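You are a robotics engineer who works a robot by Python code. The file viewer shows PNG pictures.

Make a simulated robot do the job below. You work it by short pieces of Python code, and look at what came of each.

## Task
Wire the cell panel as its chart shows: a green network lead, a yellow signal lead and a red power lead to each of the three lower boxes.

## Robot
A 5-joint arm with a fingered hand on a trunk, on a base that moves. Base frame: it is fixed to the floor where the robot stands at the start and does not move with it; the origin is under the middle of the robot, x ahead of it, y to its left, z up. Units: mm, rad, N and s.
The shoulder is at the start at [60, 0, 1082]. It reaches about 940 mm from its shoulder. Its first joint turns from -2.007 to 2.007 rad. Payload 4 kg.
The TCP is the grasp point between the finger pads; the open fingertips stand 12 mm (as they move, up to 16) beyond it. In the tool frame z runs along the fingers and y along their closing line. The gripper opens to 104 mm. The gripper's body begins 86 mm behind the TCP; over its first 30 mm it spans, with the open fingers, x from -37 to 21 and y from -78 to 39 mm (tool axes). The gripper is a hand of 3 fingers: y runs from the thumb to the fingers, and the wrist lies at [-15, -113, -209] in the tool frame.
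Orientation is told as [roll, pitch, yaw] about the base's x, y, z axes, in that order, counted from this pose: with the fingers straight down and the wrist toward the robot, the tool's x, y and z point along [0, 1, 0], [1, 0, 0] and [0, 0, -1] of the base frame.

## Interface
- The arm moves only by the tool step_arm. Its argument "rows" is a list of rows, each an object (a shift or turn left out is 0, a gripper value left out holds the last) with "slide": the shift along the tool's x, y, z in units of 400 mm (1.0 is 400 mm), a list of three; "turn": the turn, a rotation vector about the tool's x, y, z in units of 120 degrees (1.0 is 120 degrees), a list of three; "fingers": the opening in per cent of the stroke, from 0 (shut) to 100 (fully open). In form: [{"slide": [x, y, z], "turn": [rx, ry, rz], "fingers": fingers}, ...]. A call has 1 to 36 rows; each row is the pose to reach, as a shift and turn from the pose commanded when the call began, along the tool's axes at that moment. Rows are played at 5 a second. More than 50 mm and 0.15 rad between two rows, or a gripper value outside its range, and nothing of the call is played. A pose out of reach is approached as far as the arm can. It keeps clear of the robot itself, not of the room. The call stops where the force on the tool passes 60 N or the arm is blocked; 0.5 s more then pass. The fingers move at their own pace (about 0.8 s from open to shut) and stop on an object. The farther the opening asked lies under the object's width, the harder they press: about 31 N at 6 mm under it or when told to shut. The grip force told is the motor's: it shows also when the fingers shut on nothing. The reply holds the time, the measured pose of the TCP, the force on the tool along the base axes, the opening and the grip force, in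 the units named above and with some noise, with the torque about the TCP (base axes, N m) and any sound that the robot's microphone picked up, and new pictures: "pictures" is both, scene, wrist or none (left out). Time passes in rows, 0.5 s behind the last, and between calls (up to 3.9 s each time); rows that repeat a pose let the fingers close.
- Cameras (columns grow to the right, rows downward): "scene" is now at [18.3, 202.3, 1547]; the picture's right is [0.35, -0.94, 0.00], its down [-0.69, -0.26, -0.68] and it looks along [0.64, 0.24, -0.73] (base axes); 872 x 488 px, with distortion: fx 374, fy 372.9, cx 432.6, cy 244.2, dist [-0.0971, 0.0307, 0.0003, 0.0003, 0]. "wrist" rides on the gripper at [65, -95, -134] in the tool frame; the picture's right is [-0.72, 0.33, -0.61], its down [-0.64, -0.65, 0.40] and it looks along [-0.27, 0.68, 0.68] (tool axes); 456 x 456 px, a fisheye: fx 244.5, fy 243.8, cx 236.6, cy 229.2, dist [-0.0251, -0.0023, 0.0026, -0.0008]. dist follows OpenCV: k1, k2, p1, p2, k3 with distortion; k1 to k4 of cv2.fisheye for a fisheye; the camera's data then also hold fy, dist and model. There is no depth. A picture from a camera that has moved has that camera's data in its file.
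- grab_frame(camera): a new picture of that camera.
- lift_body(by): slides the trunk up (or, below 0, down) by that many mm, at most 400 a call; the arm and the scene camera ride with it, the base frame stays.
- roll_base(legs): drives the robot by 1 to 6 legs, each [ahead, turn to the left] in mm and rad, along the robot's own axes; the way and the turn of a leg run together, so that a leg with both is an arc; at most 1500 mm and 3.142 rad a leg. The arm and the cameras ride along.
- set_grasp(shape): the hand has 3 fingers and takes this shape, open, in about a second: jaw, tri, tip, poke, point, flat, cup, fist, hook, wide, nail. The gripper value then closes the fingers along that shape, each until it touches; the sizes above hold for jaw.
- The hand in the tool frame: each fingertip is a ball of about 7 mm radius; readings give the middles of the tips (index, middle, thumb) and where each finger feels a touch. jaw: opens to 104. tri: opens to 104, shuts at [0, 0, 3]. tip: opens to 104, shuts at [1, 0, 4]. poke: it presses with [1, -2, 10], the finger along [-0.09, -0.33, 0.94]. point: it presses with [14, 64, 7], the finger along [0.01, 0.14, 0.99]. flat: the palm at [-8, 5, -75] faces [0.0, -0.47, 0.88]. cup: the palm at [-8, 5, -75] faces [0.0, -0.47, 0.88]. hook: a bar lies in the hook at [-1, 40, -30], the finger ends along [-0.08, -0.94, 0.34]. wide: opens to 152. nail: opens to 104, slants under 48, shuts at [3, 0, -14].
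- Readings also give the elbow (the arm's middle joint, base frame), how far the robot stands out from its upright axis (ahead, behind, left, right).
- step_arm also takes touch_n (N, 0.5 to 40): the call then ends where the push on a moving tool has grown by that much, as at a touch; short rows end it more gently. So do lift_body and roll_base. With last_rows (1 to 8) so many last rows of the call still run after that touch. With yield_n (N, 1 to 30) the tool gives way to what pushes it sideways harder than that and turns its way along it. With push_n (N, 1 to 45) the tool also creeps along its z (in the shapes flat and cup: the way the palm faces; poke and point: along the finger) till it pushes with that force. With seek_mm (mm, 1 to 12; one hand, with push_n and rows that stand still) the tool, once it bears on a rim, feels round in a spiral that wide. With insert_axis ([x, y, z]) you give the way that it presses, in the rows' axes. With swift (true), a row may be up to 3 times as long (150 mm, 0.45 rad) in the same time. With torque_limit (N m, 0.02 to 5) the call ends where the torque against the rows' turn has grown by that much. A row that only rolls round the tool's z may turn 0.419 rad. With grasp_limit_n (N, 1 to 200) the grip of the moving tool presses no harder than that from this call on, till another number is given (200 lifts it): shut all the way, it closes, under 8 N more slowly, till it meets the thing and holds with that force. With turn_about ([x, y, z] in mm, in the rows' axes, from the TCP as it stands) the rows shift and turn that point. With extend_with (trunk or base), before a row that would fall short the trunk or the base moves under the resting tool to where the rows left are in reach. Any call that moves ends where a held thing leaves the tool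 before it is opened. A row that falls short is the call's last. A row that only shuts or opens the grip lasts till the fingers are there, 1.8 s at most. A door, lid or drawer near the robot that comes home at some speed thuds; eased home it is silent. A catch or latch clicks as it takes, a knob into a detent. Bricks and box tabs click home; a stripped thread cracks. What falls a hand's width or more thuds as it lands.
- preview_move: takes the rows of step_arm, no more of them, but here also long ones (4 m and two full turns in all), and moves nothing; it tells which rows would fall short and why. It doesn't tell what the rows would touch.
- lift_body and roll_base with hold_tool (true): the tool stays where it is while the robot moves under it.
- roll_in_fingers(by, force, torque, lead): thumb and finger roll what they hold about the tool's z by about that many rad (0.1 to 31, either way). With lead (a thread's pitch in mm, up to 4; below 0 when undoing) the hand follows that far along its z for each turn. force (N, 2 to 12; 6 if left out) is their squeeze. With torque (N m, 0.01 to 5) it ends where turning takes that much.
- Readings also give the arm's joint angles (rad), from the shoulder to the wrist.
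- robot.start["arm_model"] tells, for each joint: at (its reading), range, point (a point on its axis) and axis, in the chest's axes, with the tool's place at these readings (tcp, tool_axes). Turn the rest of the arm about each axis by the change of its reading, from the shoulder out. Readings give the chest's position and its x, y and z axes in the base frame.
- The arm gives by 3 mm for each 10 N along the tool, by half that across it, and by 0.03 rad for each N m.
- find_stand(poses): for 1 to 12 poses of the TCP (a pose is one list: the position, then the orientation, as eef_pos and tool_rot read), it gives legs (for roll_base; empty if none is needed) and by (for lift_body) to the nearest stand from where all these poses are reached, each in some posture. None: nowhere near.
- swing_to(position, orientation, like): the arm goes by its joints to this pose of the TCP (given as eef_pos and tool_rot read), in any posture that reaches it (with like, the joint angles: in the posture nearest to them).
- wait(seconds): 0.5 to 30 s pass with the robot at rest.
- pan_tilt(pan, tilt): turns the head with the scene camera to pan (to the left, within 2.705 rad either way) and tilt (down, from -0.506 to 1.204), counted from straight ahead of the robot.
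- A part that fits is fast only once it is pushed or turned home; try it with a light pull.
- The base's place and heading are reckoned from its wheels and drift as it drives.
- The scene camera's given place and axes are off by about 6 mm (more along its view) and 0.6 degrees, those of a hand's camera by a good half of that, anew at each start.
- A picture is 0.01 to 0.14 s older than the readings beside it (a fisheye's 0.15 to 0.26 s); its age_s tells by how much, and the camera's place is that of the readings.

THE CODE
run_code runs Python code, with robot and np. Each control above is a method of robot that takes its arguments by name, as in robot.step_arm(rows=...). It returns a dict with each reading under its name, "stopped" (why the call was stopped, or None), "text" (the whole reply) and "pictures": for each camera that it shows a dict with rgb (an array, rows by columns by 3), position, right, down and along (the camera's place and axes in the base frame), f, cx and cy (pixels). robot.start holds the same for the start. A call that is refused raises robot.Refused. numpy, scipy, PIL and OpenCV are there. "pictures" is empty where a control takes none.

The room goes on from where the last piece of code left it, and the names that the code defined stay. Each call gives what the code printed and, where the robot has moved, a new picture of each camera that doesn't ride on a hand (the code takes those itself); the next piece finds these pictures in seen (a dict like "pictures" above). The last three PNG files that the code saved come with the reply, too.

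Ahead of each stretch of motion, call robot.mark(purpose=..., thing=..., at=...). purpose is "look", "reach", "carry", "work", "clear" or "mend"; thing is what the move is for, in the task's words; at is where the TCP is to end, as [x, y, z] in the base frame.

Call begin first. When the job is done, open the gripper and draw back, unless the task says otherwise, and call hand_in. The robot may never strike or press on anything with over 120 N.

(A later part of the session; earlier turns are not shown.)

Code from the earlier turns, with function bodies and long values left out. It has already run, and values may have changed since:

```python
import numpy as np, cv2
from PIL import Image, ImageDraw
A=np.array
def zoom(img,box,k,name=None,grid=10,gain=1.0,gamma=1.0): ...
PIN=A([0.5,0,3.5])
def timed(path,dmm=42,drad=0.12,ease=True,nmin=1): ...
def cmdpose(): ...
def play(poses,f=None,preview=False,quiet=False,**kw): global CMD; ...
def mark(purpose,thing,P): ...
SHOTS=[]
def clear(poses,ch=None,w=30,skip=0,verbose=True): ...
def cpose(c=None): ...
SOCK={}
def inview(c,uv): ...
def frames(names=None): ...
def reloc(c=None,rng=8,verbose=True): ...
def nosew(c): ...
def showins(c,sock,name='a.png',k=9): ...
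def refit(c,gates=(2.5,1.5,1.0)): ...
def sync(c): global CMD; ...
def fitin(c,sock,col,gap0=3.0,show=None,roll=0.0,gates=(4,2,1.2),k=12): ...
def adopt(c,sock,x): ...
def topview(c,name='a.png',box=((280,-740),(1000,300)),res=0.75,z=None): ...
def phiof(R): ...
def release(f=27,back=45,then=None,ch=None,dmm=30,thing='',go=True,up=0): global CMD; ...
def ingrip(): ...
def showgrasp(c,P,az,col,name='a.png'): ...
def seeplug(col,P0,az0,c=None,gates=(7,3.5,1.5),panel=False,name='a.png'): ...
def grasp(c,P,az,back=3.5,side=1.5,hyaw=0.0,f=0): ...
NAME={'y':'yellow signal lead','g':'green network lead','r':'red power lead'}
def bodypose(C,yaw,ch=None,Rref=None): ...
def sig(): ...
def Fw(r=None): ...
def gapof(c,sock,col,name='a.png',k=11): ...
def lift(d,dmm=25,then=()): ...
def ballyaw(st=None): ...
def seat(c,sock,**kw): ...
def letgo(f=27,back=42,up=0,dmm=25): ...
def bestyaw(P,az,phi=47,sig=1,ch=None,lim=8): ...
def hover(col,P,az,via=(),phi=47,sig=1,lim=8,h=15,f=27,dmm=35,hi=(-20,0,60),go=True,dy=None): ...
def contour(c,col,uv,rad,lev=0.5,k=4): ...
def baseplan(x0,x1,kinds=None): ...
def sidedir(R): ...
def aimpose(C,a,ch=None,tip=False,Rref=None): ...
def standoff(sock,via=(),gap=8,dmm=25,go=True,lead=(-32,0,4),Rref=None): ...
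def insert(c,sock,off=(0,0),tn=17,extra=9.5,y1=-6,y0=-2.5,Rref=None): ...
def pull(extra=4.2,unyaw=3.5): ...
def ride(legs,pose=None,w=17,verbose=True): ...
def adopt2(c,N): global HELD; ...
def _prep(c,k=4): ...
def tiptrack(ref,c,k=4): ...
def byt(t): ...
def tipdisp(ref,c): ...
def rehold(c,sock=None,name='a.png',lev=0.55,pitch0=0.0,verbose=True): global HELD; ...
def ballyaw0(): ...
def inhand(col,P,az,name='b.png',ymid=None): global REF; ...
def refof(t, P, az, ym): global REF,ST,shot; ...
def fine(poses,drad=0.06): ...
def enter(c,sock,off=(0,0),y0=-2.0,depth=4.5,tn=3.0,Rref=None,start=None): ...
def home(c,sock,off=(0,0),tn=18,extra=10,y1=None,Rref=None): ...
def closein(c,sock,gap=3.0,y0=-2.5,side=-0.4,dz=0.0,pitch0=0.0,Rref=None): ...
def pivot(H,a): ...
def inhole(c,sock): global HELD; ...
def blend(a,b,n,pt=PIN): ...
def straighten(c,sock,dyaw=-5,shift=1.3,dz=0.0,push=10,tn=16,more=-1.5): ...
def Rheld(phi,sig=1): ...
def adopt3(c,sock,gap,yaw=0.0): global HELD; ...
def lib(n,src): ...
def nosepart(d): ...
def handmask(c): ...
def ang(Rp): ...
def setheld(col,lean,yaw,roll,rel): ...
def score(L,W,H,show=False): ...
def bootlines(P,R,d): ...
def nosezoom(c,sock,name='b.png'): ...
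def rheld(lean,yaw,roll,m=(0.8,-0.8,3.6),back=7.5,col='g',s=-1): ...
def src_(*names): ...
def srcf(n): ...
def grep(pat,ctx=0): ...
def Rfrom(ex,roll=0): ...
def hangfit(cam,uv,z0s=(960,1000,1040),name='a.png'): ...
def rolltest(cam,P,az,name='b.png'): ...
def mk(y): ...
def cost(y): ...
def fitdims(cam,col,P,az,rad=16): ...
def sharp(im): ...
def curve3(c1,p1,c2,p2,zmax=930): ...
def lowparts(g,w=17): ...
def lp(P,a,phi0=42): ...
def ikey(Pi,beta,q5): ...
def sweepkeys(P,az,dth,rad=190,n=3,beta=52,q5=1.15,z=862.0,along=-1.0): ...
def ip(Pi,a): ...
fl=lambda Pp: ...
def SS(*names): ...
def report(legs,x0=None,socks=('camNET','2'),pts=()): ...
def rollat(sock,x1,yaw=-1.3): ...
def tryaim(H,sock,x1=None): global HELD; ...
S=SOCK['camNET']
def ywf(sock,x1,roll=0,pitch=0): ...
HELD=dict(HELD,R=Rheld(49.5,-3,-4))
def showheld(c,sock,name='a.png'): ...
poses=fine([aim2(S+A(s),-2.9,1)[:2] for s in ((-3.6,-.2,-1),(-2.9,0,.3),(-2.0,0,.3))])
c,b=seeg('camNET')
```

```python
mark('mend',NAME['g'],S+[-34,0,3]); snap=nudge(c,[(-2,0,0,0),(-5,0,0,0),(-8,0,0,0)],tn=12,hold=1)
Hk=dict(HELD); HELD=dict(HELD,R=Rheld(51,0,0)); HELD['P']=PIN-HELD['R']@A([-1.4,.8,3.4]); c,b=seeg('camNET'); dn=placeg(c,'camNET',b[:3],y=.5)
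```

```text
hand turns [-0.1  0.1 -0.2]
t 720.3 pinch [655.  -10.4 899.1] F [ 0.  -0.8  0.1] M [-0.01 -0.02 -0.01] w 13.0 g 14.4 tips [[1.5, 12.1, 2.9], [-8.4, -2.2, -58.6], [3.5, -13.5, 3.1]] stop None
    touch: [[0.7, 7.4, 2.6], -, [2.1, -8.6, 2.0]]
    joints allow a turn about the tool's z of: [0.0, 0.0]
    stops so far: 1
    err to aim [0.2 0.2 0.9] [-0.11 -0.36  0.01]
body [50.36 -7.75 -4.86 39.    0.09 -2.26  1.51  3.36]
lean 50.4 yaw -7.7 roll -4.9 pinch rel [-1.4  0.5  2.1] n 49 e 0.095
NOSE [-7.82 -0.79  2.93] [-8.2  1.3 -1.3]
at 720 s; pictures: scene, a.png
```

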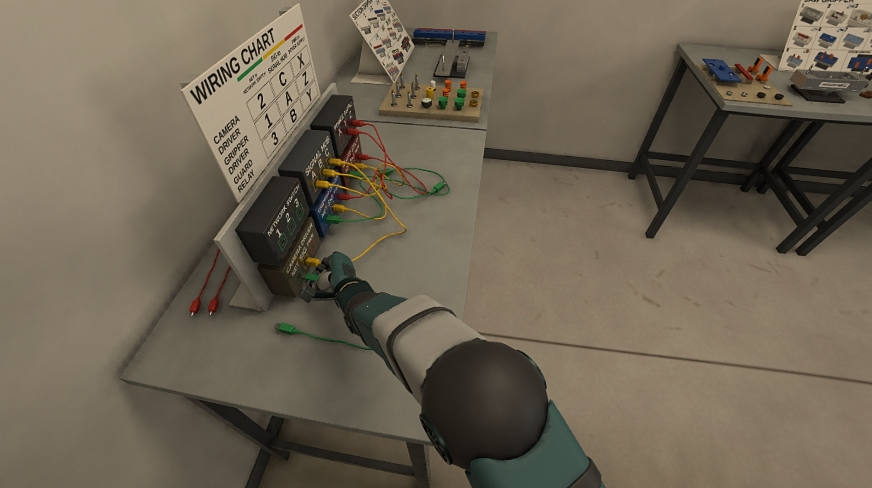

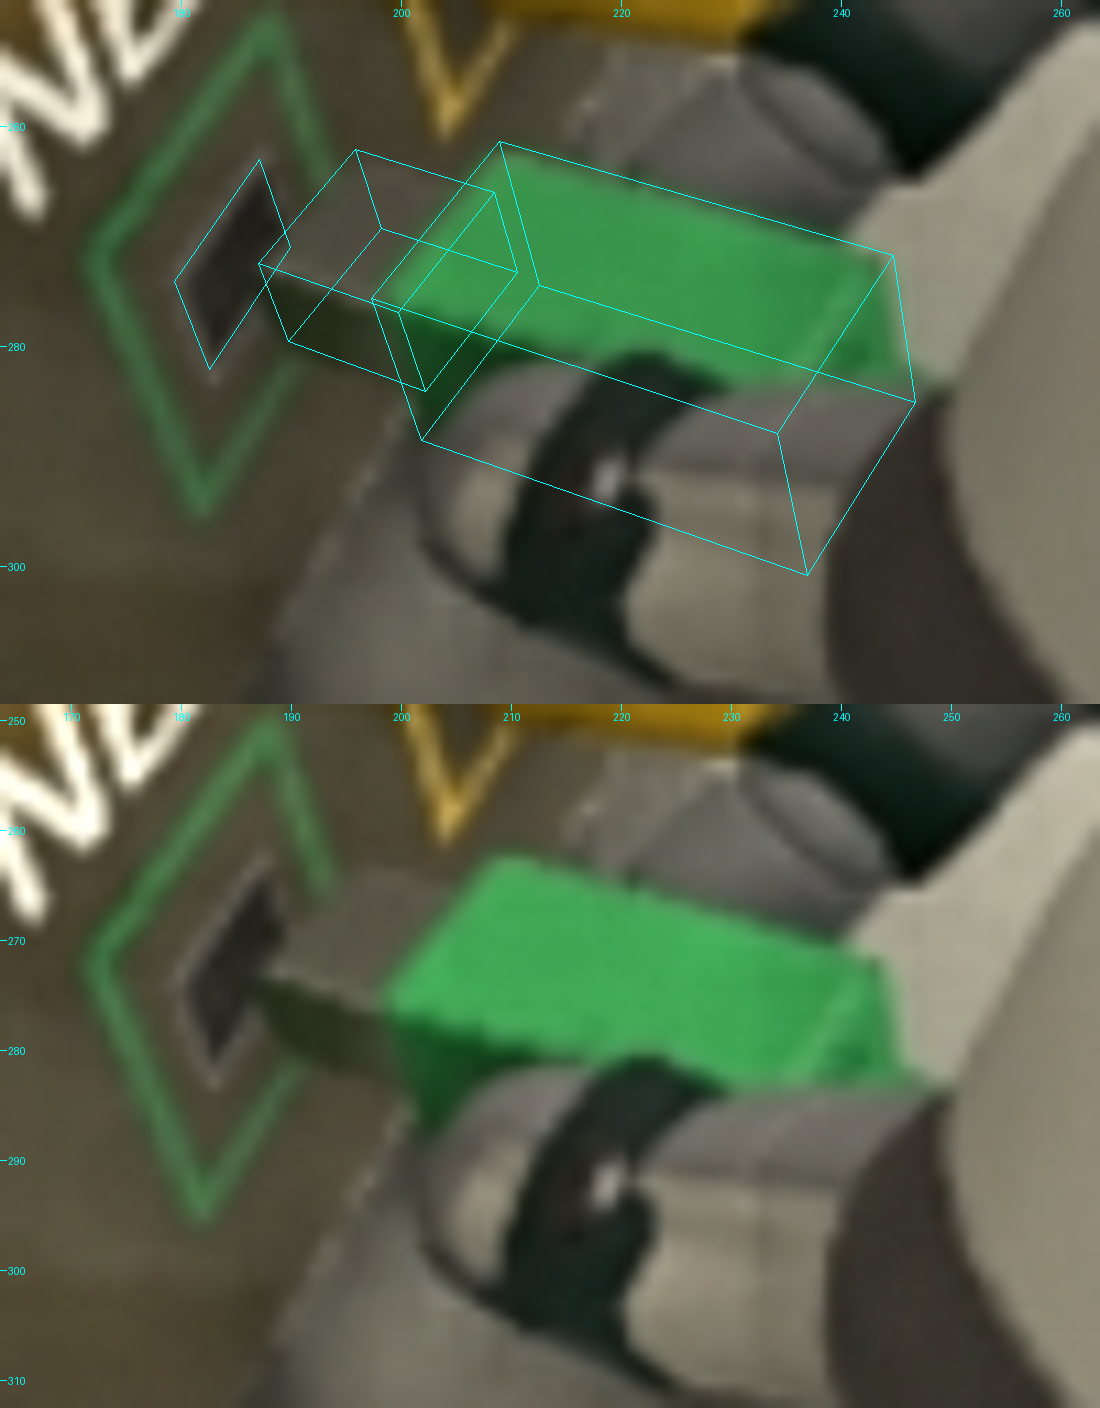

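```python
lastt=0
for i in list(range(122,153))+list(range(170,188)):
    s=SHOTS[i]; st=s['st']
    if abs(st['clock']-lastt)>.3:
        lastt=st['clock']; p,R=cpose(s); print(i,round(lastt,1),(p+R@PIN).round(0),st['grip_width'],st['grasp_force'],st['fingertips'][0],st['fingertips'][2],np.round(s['M'][0]@A(st.get('force',[0,0,0])),1))
import glob
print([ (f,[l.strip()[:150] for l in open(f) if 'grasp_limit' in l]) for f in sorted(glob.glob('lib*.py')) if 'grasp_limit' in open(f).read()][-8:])
```

```text
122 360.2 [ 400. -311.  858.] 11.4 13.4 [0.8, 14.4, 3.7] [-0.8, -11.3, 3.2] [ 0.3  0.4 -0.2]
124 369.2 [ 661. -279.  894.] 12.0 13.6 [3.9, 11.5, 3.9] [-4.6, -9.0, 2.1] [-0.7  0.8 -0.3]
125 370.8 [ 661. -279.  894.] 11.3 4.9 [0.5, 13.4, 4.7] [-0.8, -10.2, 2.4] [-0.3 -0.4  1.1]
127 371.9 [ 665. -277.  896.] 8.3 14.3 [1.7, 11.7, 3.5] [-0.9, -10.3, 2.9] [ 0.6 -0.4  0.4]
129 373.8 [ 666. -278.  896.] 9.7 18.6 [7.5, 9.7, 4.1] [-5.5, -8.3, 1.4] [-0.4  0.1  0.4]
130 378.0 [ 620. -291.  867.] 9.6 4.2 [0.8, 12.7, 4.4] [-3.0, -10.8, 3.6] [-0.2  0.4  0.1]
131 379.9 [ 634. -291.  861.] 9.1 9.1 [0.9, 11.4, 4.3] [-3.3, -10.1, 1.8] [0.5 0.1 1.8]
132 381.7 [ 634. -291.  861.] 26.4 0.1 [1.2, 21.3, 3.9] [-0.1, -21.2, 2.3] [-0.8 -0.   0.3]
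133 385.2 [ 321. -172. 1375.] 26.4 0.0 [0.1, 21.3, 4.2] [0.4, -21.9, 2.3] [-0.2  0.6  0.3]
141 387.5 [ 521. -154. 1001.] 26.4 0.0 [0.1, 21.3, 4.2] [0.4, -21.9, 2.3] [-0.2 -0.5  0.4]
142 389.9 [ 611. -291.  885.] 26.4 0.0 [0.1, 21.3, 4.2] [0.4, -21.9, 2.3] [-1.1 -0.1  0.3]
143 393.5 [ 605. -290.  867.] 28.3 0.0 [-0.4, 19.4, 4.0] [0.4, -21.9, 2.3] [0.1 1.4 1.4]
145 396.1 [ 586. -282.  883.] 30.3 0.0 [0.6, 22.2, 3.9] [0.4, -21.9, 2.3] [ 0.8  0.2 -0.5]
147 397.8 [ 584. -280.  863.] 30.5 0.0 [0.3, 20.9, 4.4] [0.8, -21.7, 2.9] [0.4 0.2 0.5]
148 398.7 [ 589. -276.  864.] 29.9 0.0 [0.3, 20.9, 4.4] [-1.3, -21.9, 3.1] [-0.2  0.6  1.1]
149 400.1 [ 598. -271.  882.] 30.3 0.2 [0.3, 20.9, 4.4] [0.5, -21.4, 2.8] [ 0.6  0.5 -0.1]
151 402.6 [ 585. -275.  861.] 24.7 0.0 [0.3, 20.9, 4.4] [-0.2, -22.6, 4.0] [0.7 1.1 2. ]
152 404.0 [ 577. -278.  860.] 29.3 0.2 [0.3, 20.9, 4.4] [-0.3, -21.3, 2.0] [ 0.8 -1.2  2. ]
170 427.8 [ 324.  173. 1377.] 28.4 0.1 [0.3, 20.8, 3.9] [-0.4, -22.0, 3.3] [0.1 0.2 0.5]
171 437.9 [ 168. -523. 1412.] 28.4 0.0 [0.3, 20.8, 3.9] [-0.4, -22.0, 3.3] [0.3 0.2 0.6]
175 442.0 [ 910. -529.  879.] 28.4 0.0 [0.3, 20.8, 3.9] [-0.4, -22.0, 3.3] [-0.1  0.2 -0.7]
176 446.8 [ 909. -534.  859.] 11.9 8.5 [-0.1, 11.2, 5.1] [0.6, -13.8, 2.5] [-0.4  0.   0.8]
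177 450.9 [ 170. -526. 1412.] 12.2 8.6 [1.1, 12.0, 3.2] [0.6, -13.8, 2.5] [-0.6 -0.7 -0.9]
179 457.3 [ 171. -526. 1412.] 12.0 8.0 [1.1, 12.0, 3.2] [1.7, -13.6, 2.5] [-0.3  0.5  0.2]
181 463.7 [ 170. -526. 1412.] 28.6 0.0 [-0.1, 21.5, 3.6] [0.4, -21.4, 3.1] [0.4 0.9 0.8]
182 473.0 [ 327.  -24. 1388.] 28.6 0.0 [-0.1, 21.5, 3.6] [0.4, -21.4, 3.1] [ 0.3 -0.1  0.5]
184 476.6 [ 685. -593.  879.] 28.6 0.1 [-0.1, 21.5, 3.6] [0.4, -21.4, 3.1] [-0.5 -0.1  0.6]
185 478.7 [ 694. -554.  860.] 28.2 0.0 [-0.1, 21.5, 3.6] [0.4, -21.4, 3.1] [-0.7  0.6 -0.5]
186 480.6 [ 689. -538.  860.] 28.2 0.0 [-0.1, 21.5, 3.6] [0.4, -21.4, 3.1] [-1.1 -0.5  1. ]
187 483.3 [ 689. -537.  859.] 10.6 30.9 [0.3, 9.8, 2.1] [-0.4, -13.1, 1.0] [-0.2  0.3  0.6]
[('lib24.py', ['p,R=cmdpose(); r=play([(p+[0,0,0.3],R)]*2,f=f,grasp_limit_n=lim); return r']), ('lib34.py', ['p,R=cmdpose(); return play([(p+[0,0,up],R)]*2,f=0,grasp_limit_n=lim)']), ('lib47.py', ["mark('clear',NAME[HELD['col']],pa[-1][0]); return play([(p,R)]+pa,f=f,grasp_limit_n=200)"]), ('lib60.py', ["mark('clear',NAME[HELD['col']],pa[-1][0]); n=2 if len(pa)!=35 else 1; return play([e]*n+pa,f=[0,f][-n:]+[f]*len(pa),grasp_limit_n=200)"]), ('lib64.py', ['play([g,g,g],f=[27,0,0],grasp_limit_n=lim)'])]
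at 720 s; pictures: none, as the robot has not moved
```

```python
lastt=0; GI=[]
HH=dict(HELD,R=Rheld(45,0,0)); HH['P']=PIN-HH['R']@A([-1.7,.8,2.6])
for i,s in enumerate(SHOTS[:335]):
    if s['rgb'].shape[0]!=456: continue
    px=np.asarray(s['rgb'],float)[272:278,212:230].mean((0,1)); st=s['st']
    if px[1]>1.4*px[0] and px[1]>1.2*px[2] and st['grasp_force']>1 and abs(st['clock']-lastt)>.3:
        lastt=st['clock']; GI.append(i)
        try: b=bodyfit(s,H=HH,starts=(0,)).mean(0).round(1)
        except Exception as e: b=None
        print(i,round(lastt,1),st['grasp_force'],st['fingertips'][0],st['fingertips'][2],np.round(s['M'][0]@A(st.get('force',[0,0,0])),1),b)
n=len(GI); O=Image.new('RGB',(6*330,(n+5)//6*210))
for j,i in enumerate(GI):
    I=zoom(SHOTS[i],(160,240,270,310),3,None,0,gain=1.6); ImageDraw.Draw(I).text((4,4),str(i),fill=(255,255,0)); O.paste(I,(j%6*330,j//6*210))
O.save('a.png')
```

```text
60 136.9 7.5 [1.7, 11.1, 3.7] [-0.4, -14.7, 3.3] [0.4 0.4 1.3] [34.  -0.2  2.5 20.   0.2 -1.4  1.8  2.1]
61 140.0 7.1 [1.7, 11.1, 3.7] [1.2, -14.1, 3.6] [ 0.2 -0.1  1.8] [29.6 -0.5 -1.1 18.   0.2 -1.6  0.7  2.2]
63 145.2 4.6 [-0.4, 10.7, 5.1] [-0.3, -14.9, 2.1] [ 0.1 -0.4  0.5] [31.  -2.9  0.1 37.   0.2 -3.5 -0.   2.7]
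64 147.4 4.2 [1.6, 8.3, 4.1] [1.3, -12.1, 3.2] [0.  0.1 0.3] [49.2  1.5  1.2 13.   0.1 -2.4  0.4  2.8]
65 150.1 31.3 [1.2, 6.6, 3.5] [0.9, -10.3, 2.8] [-0.9  0.2  0.8] [49.5  3.1  0.2 11.   0.2 -1.7  1.5  2.1]
66 151.8 31.0 [1.2, 6.6, 3.5] [0.9, -10.3, 2.8] [-0.1 -0.1  0. ] [44.6  3.8 -1.6 11.   0.1 -1.6  0.8  2.4]
67 153.6 31.1 [1.2, 6.6, 3.5] [0.9, -10.3, 2.8] [-1.1 -0.9 -0.7] [48.   2.7 -0.2 10.   0.1 -1.7  0.9  2.5]
68 155.0 31.4 [-0.2, 8.9, 4.1] [0.9, -10.3, 2.8] [-4.4 -2.8 -3.2] [50.3  4.   0.8 12.   0.1 -1.7  1.   2.4]
69 156.7 31.4 [-0.2, 8.9, 4.1] [-0.3, -8.9, 1.5] [-9.5 -3.7 -3.4] [53.1  8.9  2.2 31.   0.1 -2.9  1.2  2.4]
70 158.6 30.6 [-0.2, 8.9, 4.1] [-3.3, -8.4, 2.2] [-13.1  -3.3  -1. ] [43.5  9.8 -4.7 29.   0.2 -1.1  0.2  3.5]
71 160.0 31.1 [1.1, 7.2, 4.9] [-0.4, -9.7, 2.2] [ 6.3 -2.4 -1.2] [37.5  0.6 -1.5 14.   0.2 -2.6  0.4  2.6]
78 184.9 30.5 [2.2, 10.3, 5.0] [0.3, -14.4, 3.2] [ 1.6 -0.3  5.6] [49.1  0.7  0.8  9.   0.  -0.8  0.6  2.8]
79 186.6 13.6 [1.1, 9.3, 5.8] [0.0, -14.8, 2.8] [-0.3  1.1 -0.6] [45.5  0.8 -0.1  5.   0.1 -1.3  0.8  2.6]
80 193.4 14.1 [1.1, 9.3, 5.8] [0.5, -14.0, 3.0] [ 0.   0.  -0.5] [43.4 -1.2  0.5  3.   0.1 -1.7  0.7  2.6]
82 199.2 14.2 [1.0, 10.7, 4.7] [0.5, -15.6, 3.1] [ 0.3 -0.8 -0.7] [51.8  3.6 -6.3  9.   0.1 -1.7  0.7  2.7]
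83 203.0 14.0 [0.9, 10.4, 4.1] [3.5, -14.0, 2.3] [ 0.6 -0.3 -0.7] [42.1 -1.8  0.2  1.   0.  -1.7  1.   2.4]
lib36.py:41: RuntimeWarning: Mean of empty slice.
  return mk(x),x,np.r_[K[ok],Kb],float(np.abs(s.fun[:-len(x)]).mean()*.6),sd
84 204.8 13.6 [5.2, 10.2, 5.3] [-1.4, -13.5, 2.9] [-0.2 -0.4 -0.3] [48.6  2.8  5.7  0.   nan -1.3  0.   3.1]
86 207.0 23.2 [0.6, 11.4, 5.2] [3.5, -13.0, 2.2] [-3.4  0.5 -0.1] [38.8 -4.1  0.6  1.   0.  -1.6  1.4  2.2]
87 209.2 31.1 [0.6, 11.4, 5.2] [5.0, -12.7, 2.8] [-4.9 -0.6 -0.2] [45.   0.   0.   0.   nan -1.7  0.8  2.6]
89 211.0 31.1 [0.6, 11.4, 5.2] [0.8, -13.3, 1.6] [-5.8 -3.5 -0.2] [45.   0.   0.   0.   nan -1.7  0.8  2.6]
90 213.1 30.9 [0.6, 11.4, 5.2] [-1.8, -12.1, 2.2] [-6.4 -1.7 -1.6] [46.2  2.3 -5.8  5.   0.1 -2.7  1.   2.2]
91 214.2 13.7 [1, 10, 4] [0.5, -14, 2.5] [ 0.3 -0.3  0. ] [46.3  1.  -0.4  8.   0.1 -0.5  0.7  2.8]
92 217.3 30.9 [0.7, 9.7, 4.6] [6.2, -13.8, 3.1] [-2.7  0.3 -0.1] [45.   0.   0.   0.   nan -1.7  0.8  2.6]
93 219.6 30.8 [0.7, 11.3, 4.9] [3.4, -11.8, 1.8] [-8.8 -1.9  0.1] [45.   0.   0.   0.   nan -1.7  0.8  2.6]
99 233.9 16.4 [0.4, 14.5, 3.7] [-0.9, -14.1, 4.0] [-0.2  0.9  1.5] [45.   0.   0.   0.   nan -1.7  0.8  2.6]
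101 239.6 14.2 [1.3, 13.0, 4.2] [1.8, -12.5, 2.7] [ 0.4 -0.8 -0.8] [45.2 -0.6  0.1  5.   0.2 -0.4  0.7  2.8]
105 280.6 13.9 [1.0, 11.5, 3.3] [-0.2, -11.7, 2.6] [-0.   0.1 -0.7] [49.4  2.7  0.8  5.   0.2  0.1  0.5  3. ]
106 289.1 2.8 [0.5, 11.1, 2.8] [-0.3, -11.7, 3.2] [-0.3  0.3 -0.1] [45.6  5.5  1.  16.   0.1 -1.7  1.9  1.5]
109 306.6 30.7 [1.9, 11.4, 1.5] [-0.6, -11.6, 1.0] [-0.1 -0.2  0. ] [51.   3.4  1.4 46.   0.2 -2.8  1.5  2. ]
110 315.1 30.7 [1.9, 11.4, 1.5] [0.8, -12.0, 0.9] [0.5 0.5 0. ] [49.9  3.3  0.8 46.   0.1 -3.7  2.1  2.2]
112 321.7 31.0 [1.9, 11.4, 1.5] [0.8, -12.0, 0.9] [-0.1 -0.7 -0.4] [50.2  2.7  1.4 44.   0.1 -3.9  2.2  2.1]
113 324.3 30.9 [1.9, 11.4, 1.5] [0.8, -12.0, 0.9] [ 0.1  0.2 -1.5] [44.9  5.6 -0.1 38.   0.2 -3.2  1.9  1.9]
114 326.5 30.7 [1.9, 11.4, 1.5] [0.8, -12.0, 0.9] [-1.4  0.7  0.3] [46.6  2.7  0.7 40.   0.2 -3.4  1.9  2.4]
115 328.4 30.5 [1.5, 12.2, 2.6] [2.9, -11.5, 0.7] [-6.   1.1  0.4] [46.4 -1.3 -3.7 37.   0.2 -3.6  2.   2.2]
116 330.7 31.1 [2.5, 12.4, 2.1] [0.3, -11.2, 1.2] [-7.7  1.2  1. ] [51.   5.5  1.5 36.   0.2 -2.6  2.2  2.4]
117 334.3 30.8 [0.7, 12.0, 2.6] [1.7, -12.0, 1.3] [ 4.7 -1.9 -1.3] [49.1  3.3 -1.1 31.   0.1 -3.6  2.3  1.7]
at 720 s; pictures: a.png
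```

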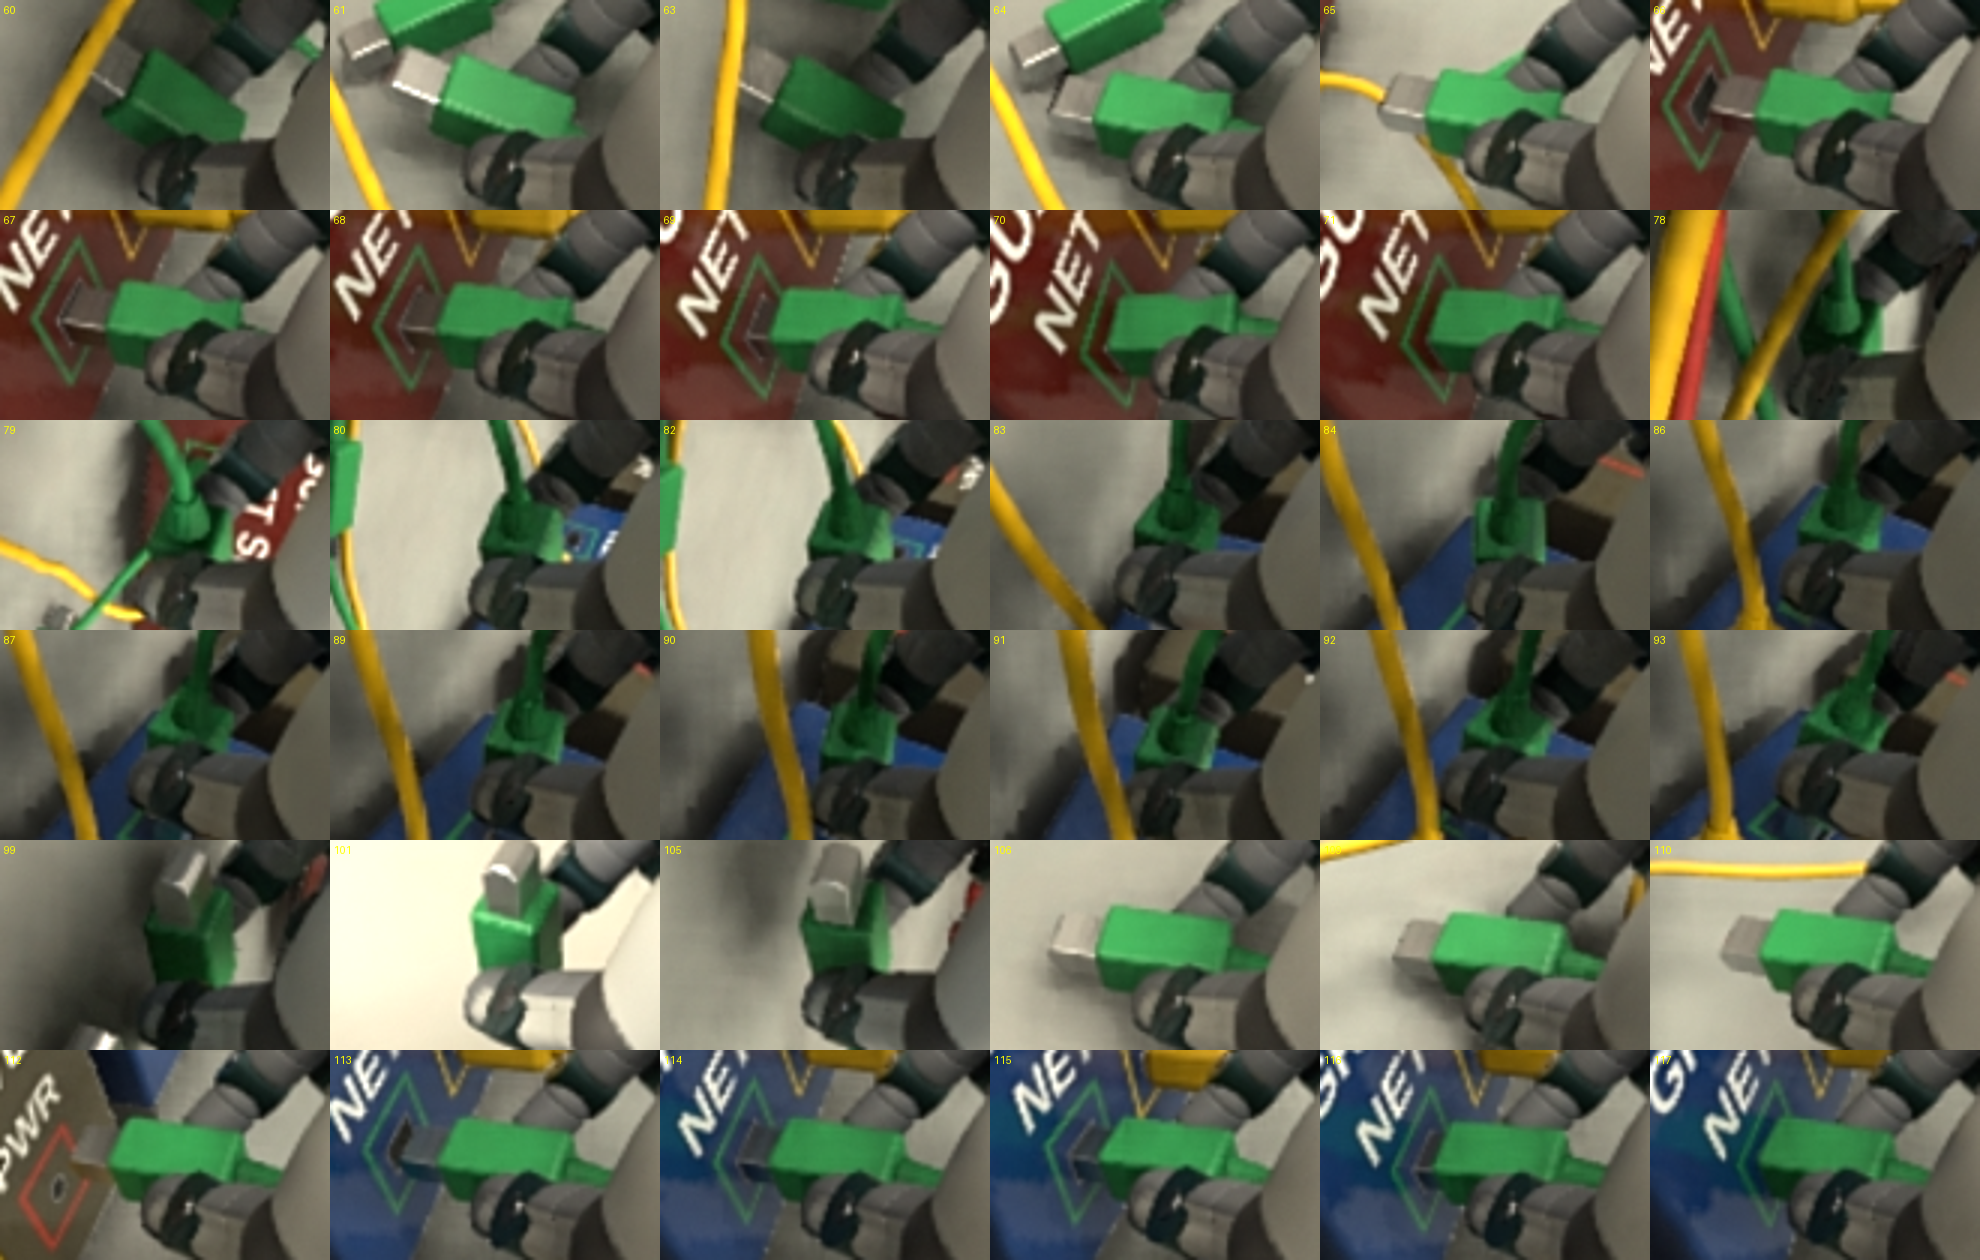

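```python
sync(c); P1=A([626,14,859.5]); gf=flatpose(P1,49,-4); print(gf[2],key5(gf[:2]).round(2)); kf=key5(gf[:2])
pa=timed(path5([(634,8,882,kf[3],kf[4]),(626,14,866,kf[3],kf[4])]),dmm=14); clear(pa,w=17)
dn_=[pose5([626,14,z],kf[3],kf[4]) for z in (863.5,861.5,860,858.5,857)]
mark('mend',NAME['g'],P1); r=play(pa,f=0); r=play(dn_,touch_n=2.5)
c=reloc(verbose=False); p,R=c['tool']; print((p+R@PIN).round(1)); refitg(c)
```

```text
-2.482419877407416 [626.    14.   859.5   31.6    1.09]
clear {'table': (9.0, 5, 1), 'boxes': (27.2, 0, 1)} qmargin 0.44 reach 0.820
t 721.9 pinch [627.7  15.5 866.8] F [-0.3 -0.3 -0.5] M [ 0.01 -0.06 -0.05] w 11.7 g 14.0 tips [[0.6, 11.7, 3.7], [-8.4, -2.2, -58.6], [1.1, -13.3, 3.2]] stop None
    touch: [[0.5, 7.7, 4.1], -, [1.0, -8.0, 3.4]]
    joints allow a turn about the tool's z of: [0.0, 0.0]
    stops so far: 1
    err to aim [1.7 1.5 0.8] [ 0.1  -0.28  0.03]
t 723.5 pinch [628.   14.6 859.8] F [0.6 0.1 0.6] M [-0.01 -0.   -0.02] w 11.3 g 18.5 tips [[0.6, 11.7, 3.7], [-8.4, -2.2, -58.6], [1.1, -13.3, 3.2]] stop stopped in row 5: the force on the tool changed by as much as was asked; the commanded pose now lies on the row's line, as far along as the tool got
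    touch: [[1.3, 7.8, 3.4], -, [1.2, -8.3, 3.2]]
    joints allow a turn about the tool's z of: [0.0, 0.0]
    stops so far: 1
    stopped in row 5: the force on the tool changed by as much as was asked; the commanded pose now lies on the row's line, as far along as the tool got
    err to aim [2.  0.6 2.8] [-0.07 -0.39 -0.19]
[627.2  13.2 859.5]
held: lean 50.4 yaw -2.4 roll -3.0 pinch rel [-0.5  0.4  2.4] n 64 e 0.13 sd [0.3 0.4 0.6] [1.1 0.8 0.9]
at 724 s; pictures: scene, a.png
```

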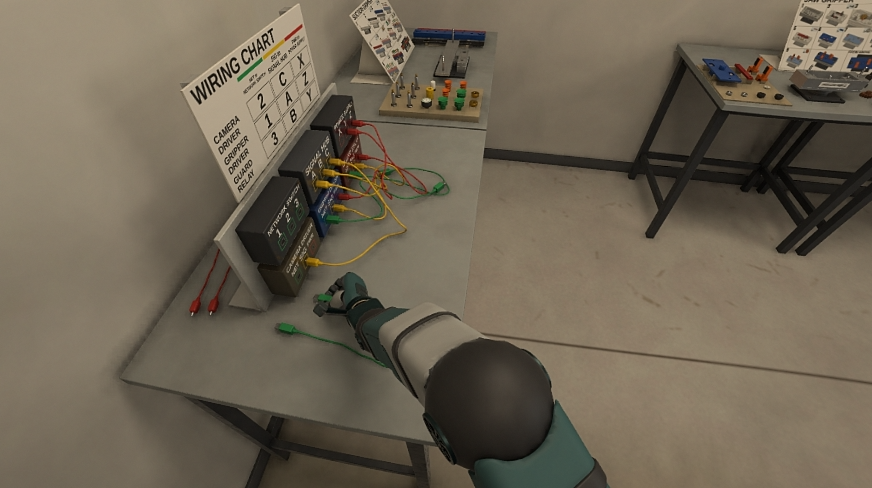

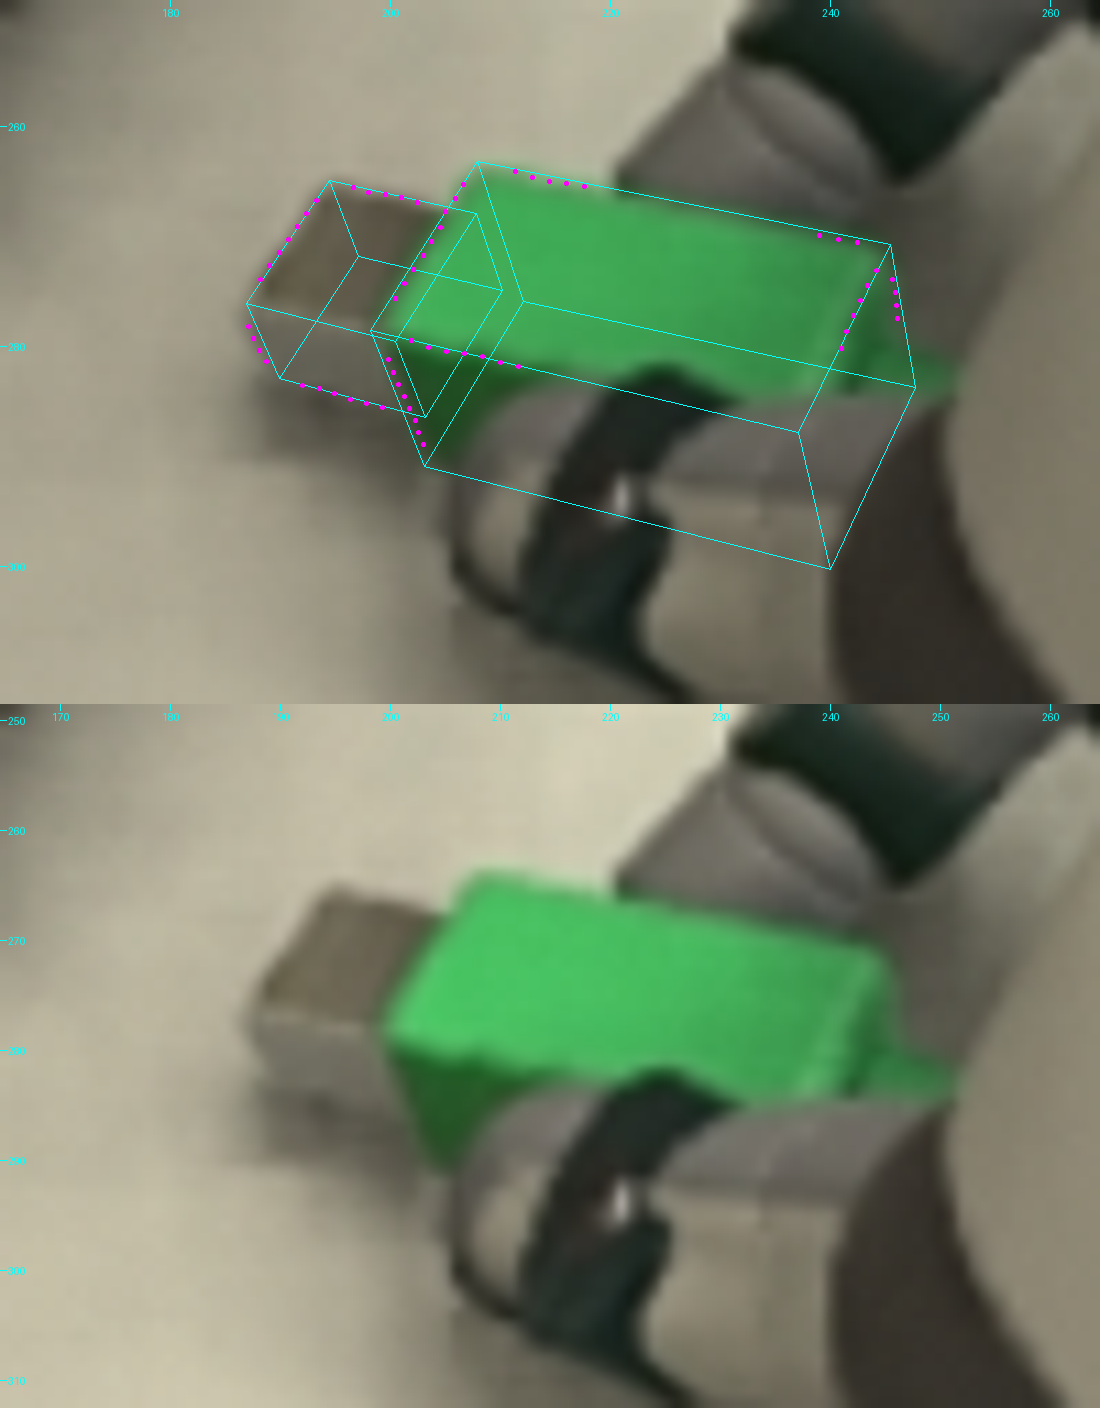

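```python
sync(c); g=cmdpose(); p,R=c['tool']; P=p+R@HELD['P']; P[2]=857.2; r=play([g],f=27)
c,P,az=seeplug('g',P,-4,panel=True,spread=(0,-6,6),gates=(4,2.5,1.5))
```

```text
t 724.8 pinch [627.5  13.4 860.1] F [ 0.2 -0.3 -0.4] M [ 0.02 -0.01 -0.01] w 29.9 g 0.1 tips [[-0.1, 20.9, 4.0], [-8.9, -3.5, -47.4], [-0.8, -22.6, 2.8]] stop None
    mean force: [-0.1, 0.34, 0.64]
    touch: [-, -, [-4.9, -24.6, 11.0]]
    joints allow a turn about the tool's z of: [0.0, 0.0]
    stops so far: 1
    err to aim [0.3 0.1 0.6] [ 0.03 -0.27 -0.11]
panel n 158 med px 0.05 shift [0.4 0.1 0. ] rot [-0.    0.2   0.01] sd [0.23 0.16 0.22]
plug [627.3  13.2 857.2] az -2.1 n 94 e 0.19 pinch rel [-0.3 -0.   1.7] phi 49.1 hand az -2.5
at 725 s; pictures: scene, a.png
```

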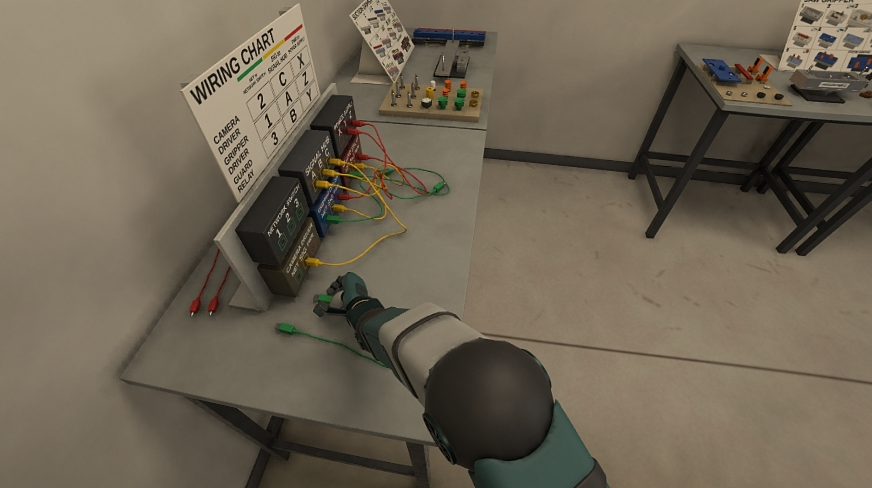

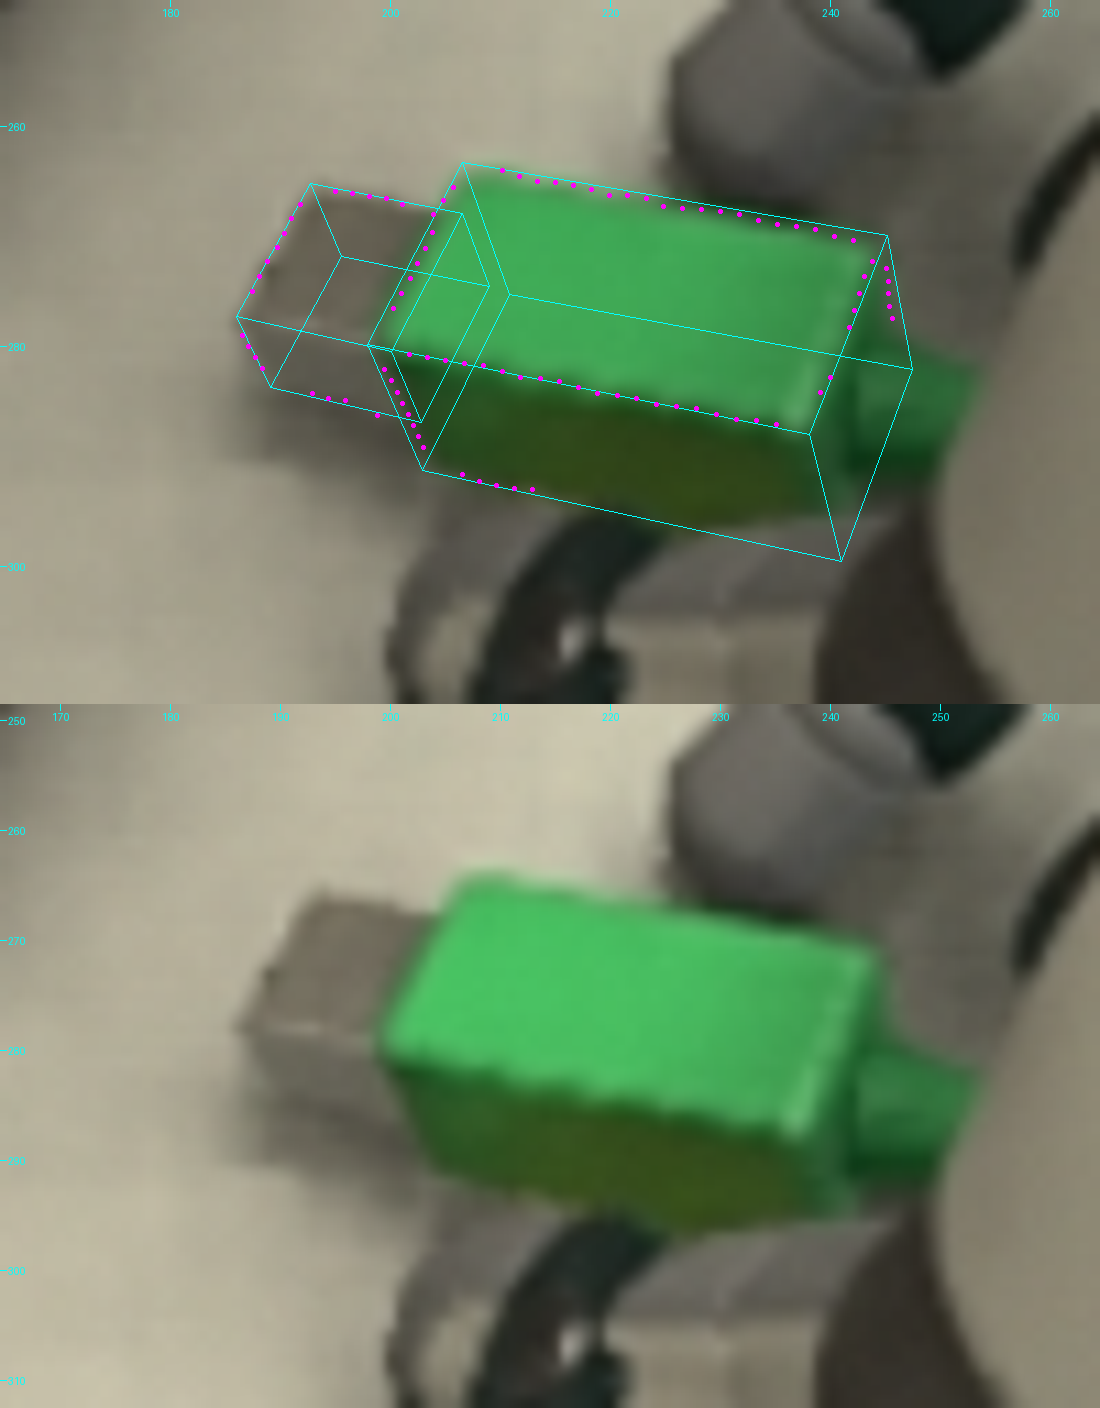

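```python
mark('reach',NAME['g'],P); c=pinchup(c,P,az,'g',back=3.0,side=0.2,lim=3.5,up=.2); refitg(c,name='b.png')
sync(c); g=cmdpose(); r=play([g,g],f=0,grasp_limit_n=200); c=reloc(verbose=False); refitg(c)
```

```text
t 726.6 pinch [623.8  12.6 860.4] F [0.6 0.8 1.5] M [ 0.    0.02 -0.01] w 11.2 g 3.5 tips [[0.9, 11.8, 4.5], [-8.5, -3.2, -51.4], [0.0, -15.4, 3.0]] stop None
    mean force: [-0.13, 0.12, -0.35]
    touch: [[0.7, 6.8, 4.1], -, [0.0, -10.3, 3.4]]
    joints allow a turn about the tool's z of: [0.0, 0.0]
    stops so far: 1
    err to aim [-0.5 -0.9  1.4] [-0.15 -0.31 -0.09]
before lean 49.0 yaw 0.5 roll 0.0 pinch rel [-2.4  0.4  2.5]
scene shift px [ 3.5 -4. ] score 2.9
held: lean 49.9 yaw 3.5 roll 0.5 pinch rel [-3.   0.5  2.9] n 63 e 0.14 sd [0.4 0.4 0.6] [1.1 1.  1.1]
t 727.5 pinch [624.1  12.  858.9] F [-0.2 -0.5 -0.7] M [-0.02  0.02  0.02] w 8.5 g 30.6 tips [[0.5, 11.5, 3.6], [-8.7, -3.5, -56.7], [-0.3, -12.9, 2.6]] stop None
    mean force: [0.11, 0.46, 0.45]
    touch: [[0.9, 8.1, 4.0], -, [-0.6, -7.7, 2.9]]
    joints allow a turn about the tool's z of: [0.0, 0.0]
    stops so far: 1
    err to aim [-0.9 -1.7 -0.8] [-0.11 -0.34 -0.08]
held: lean 48.7 yaw 4.3 roll -0.5 pinch rel [-2.7  1.   3.1] n 62 e 0.13 sd [0.3 0.4 0.6] [1.1 1.1 1.2]
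at 727 s; pictures: scene, b.png, a.png
```

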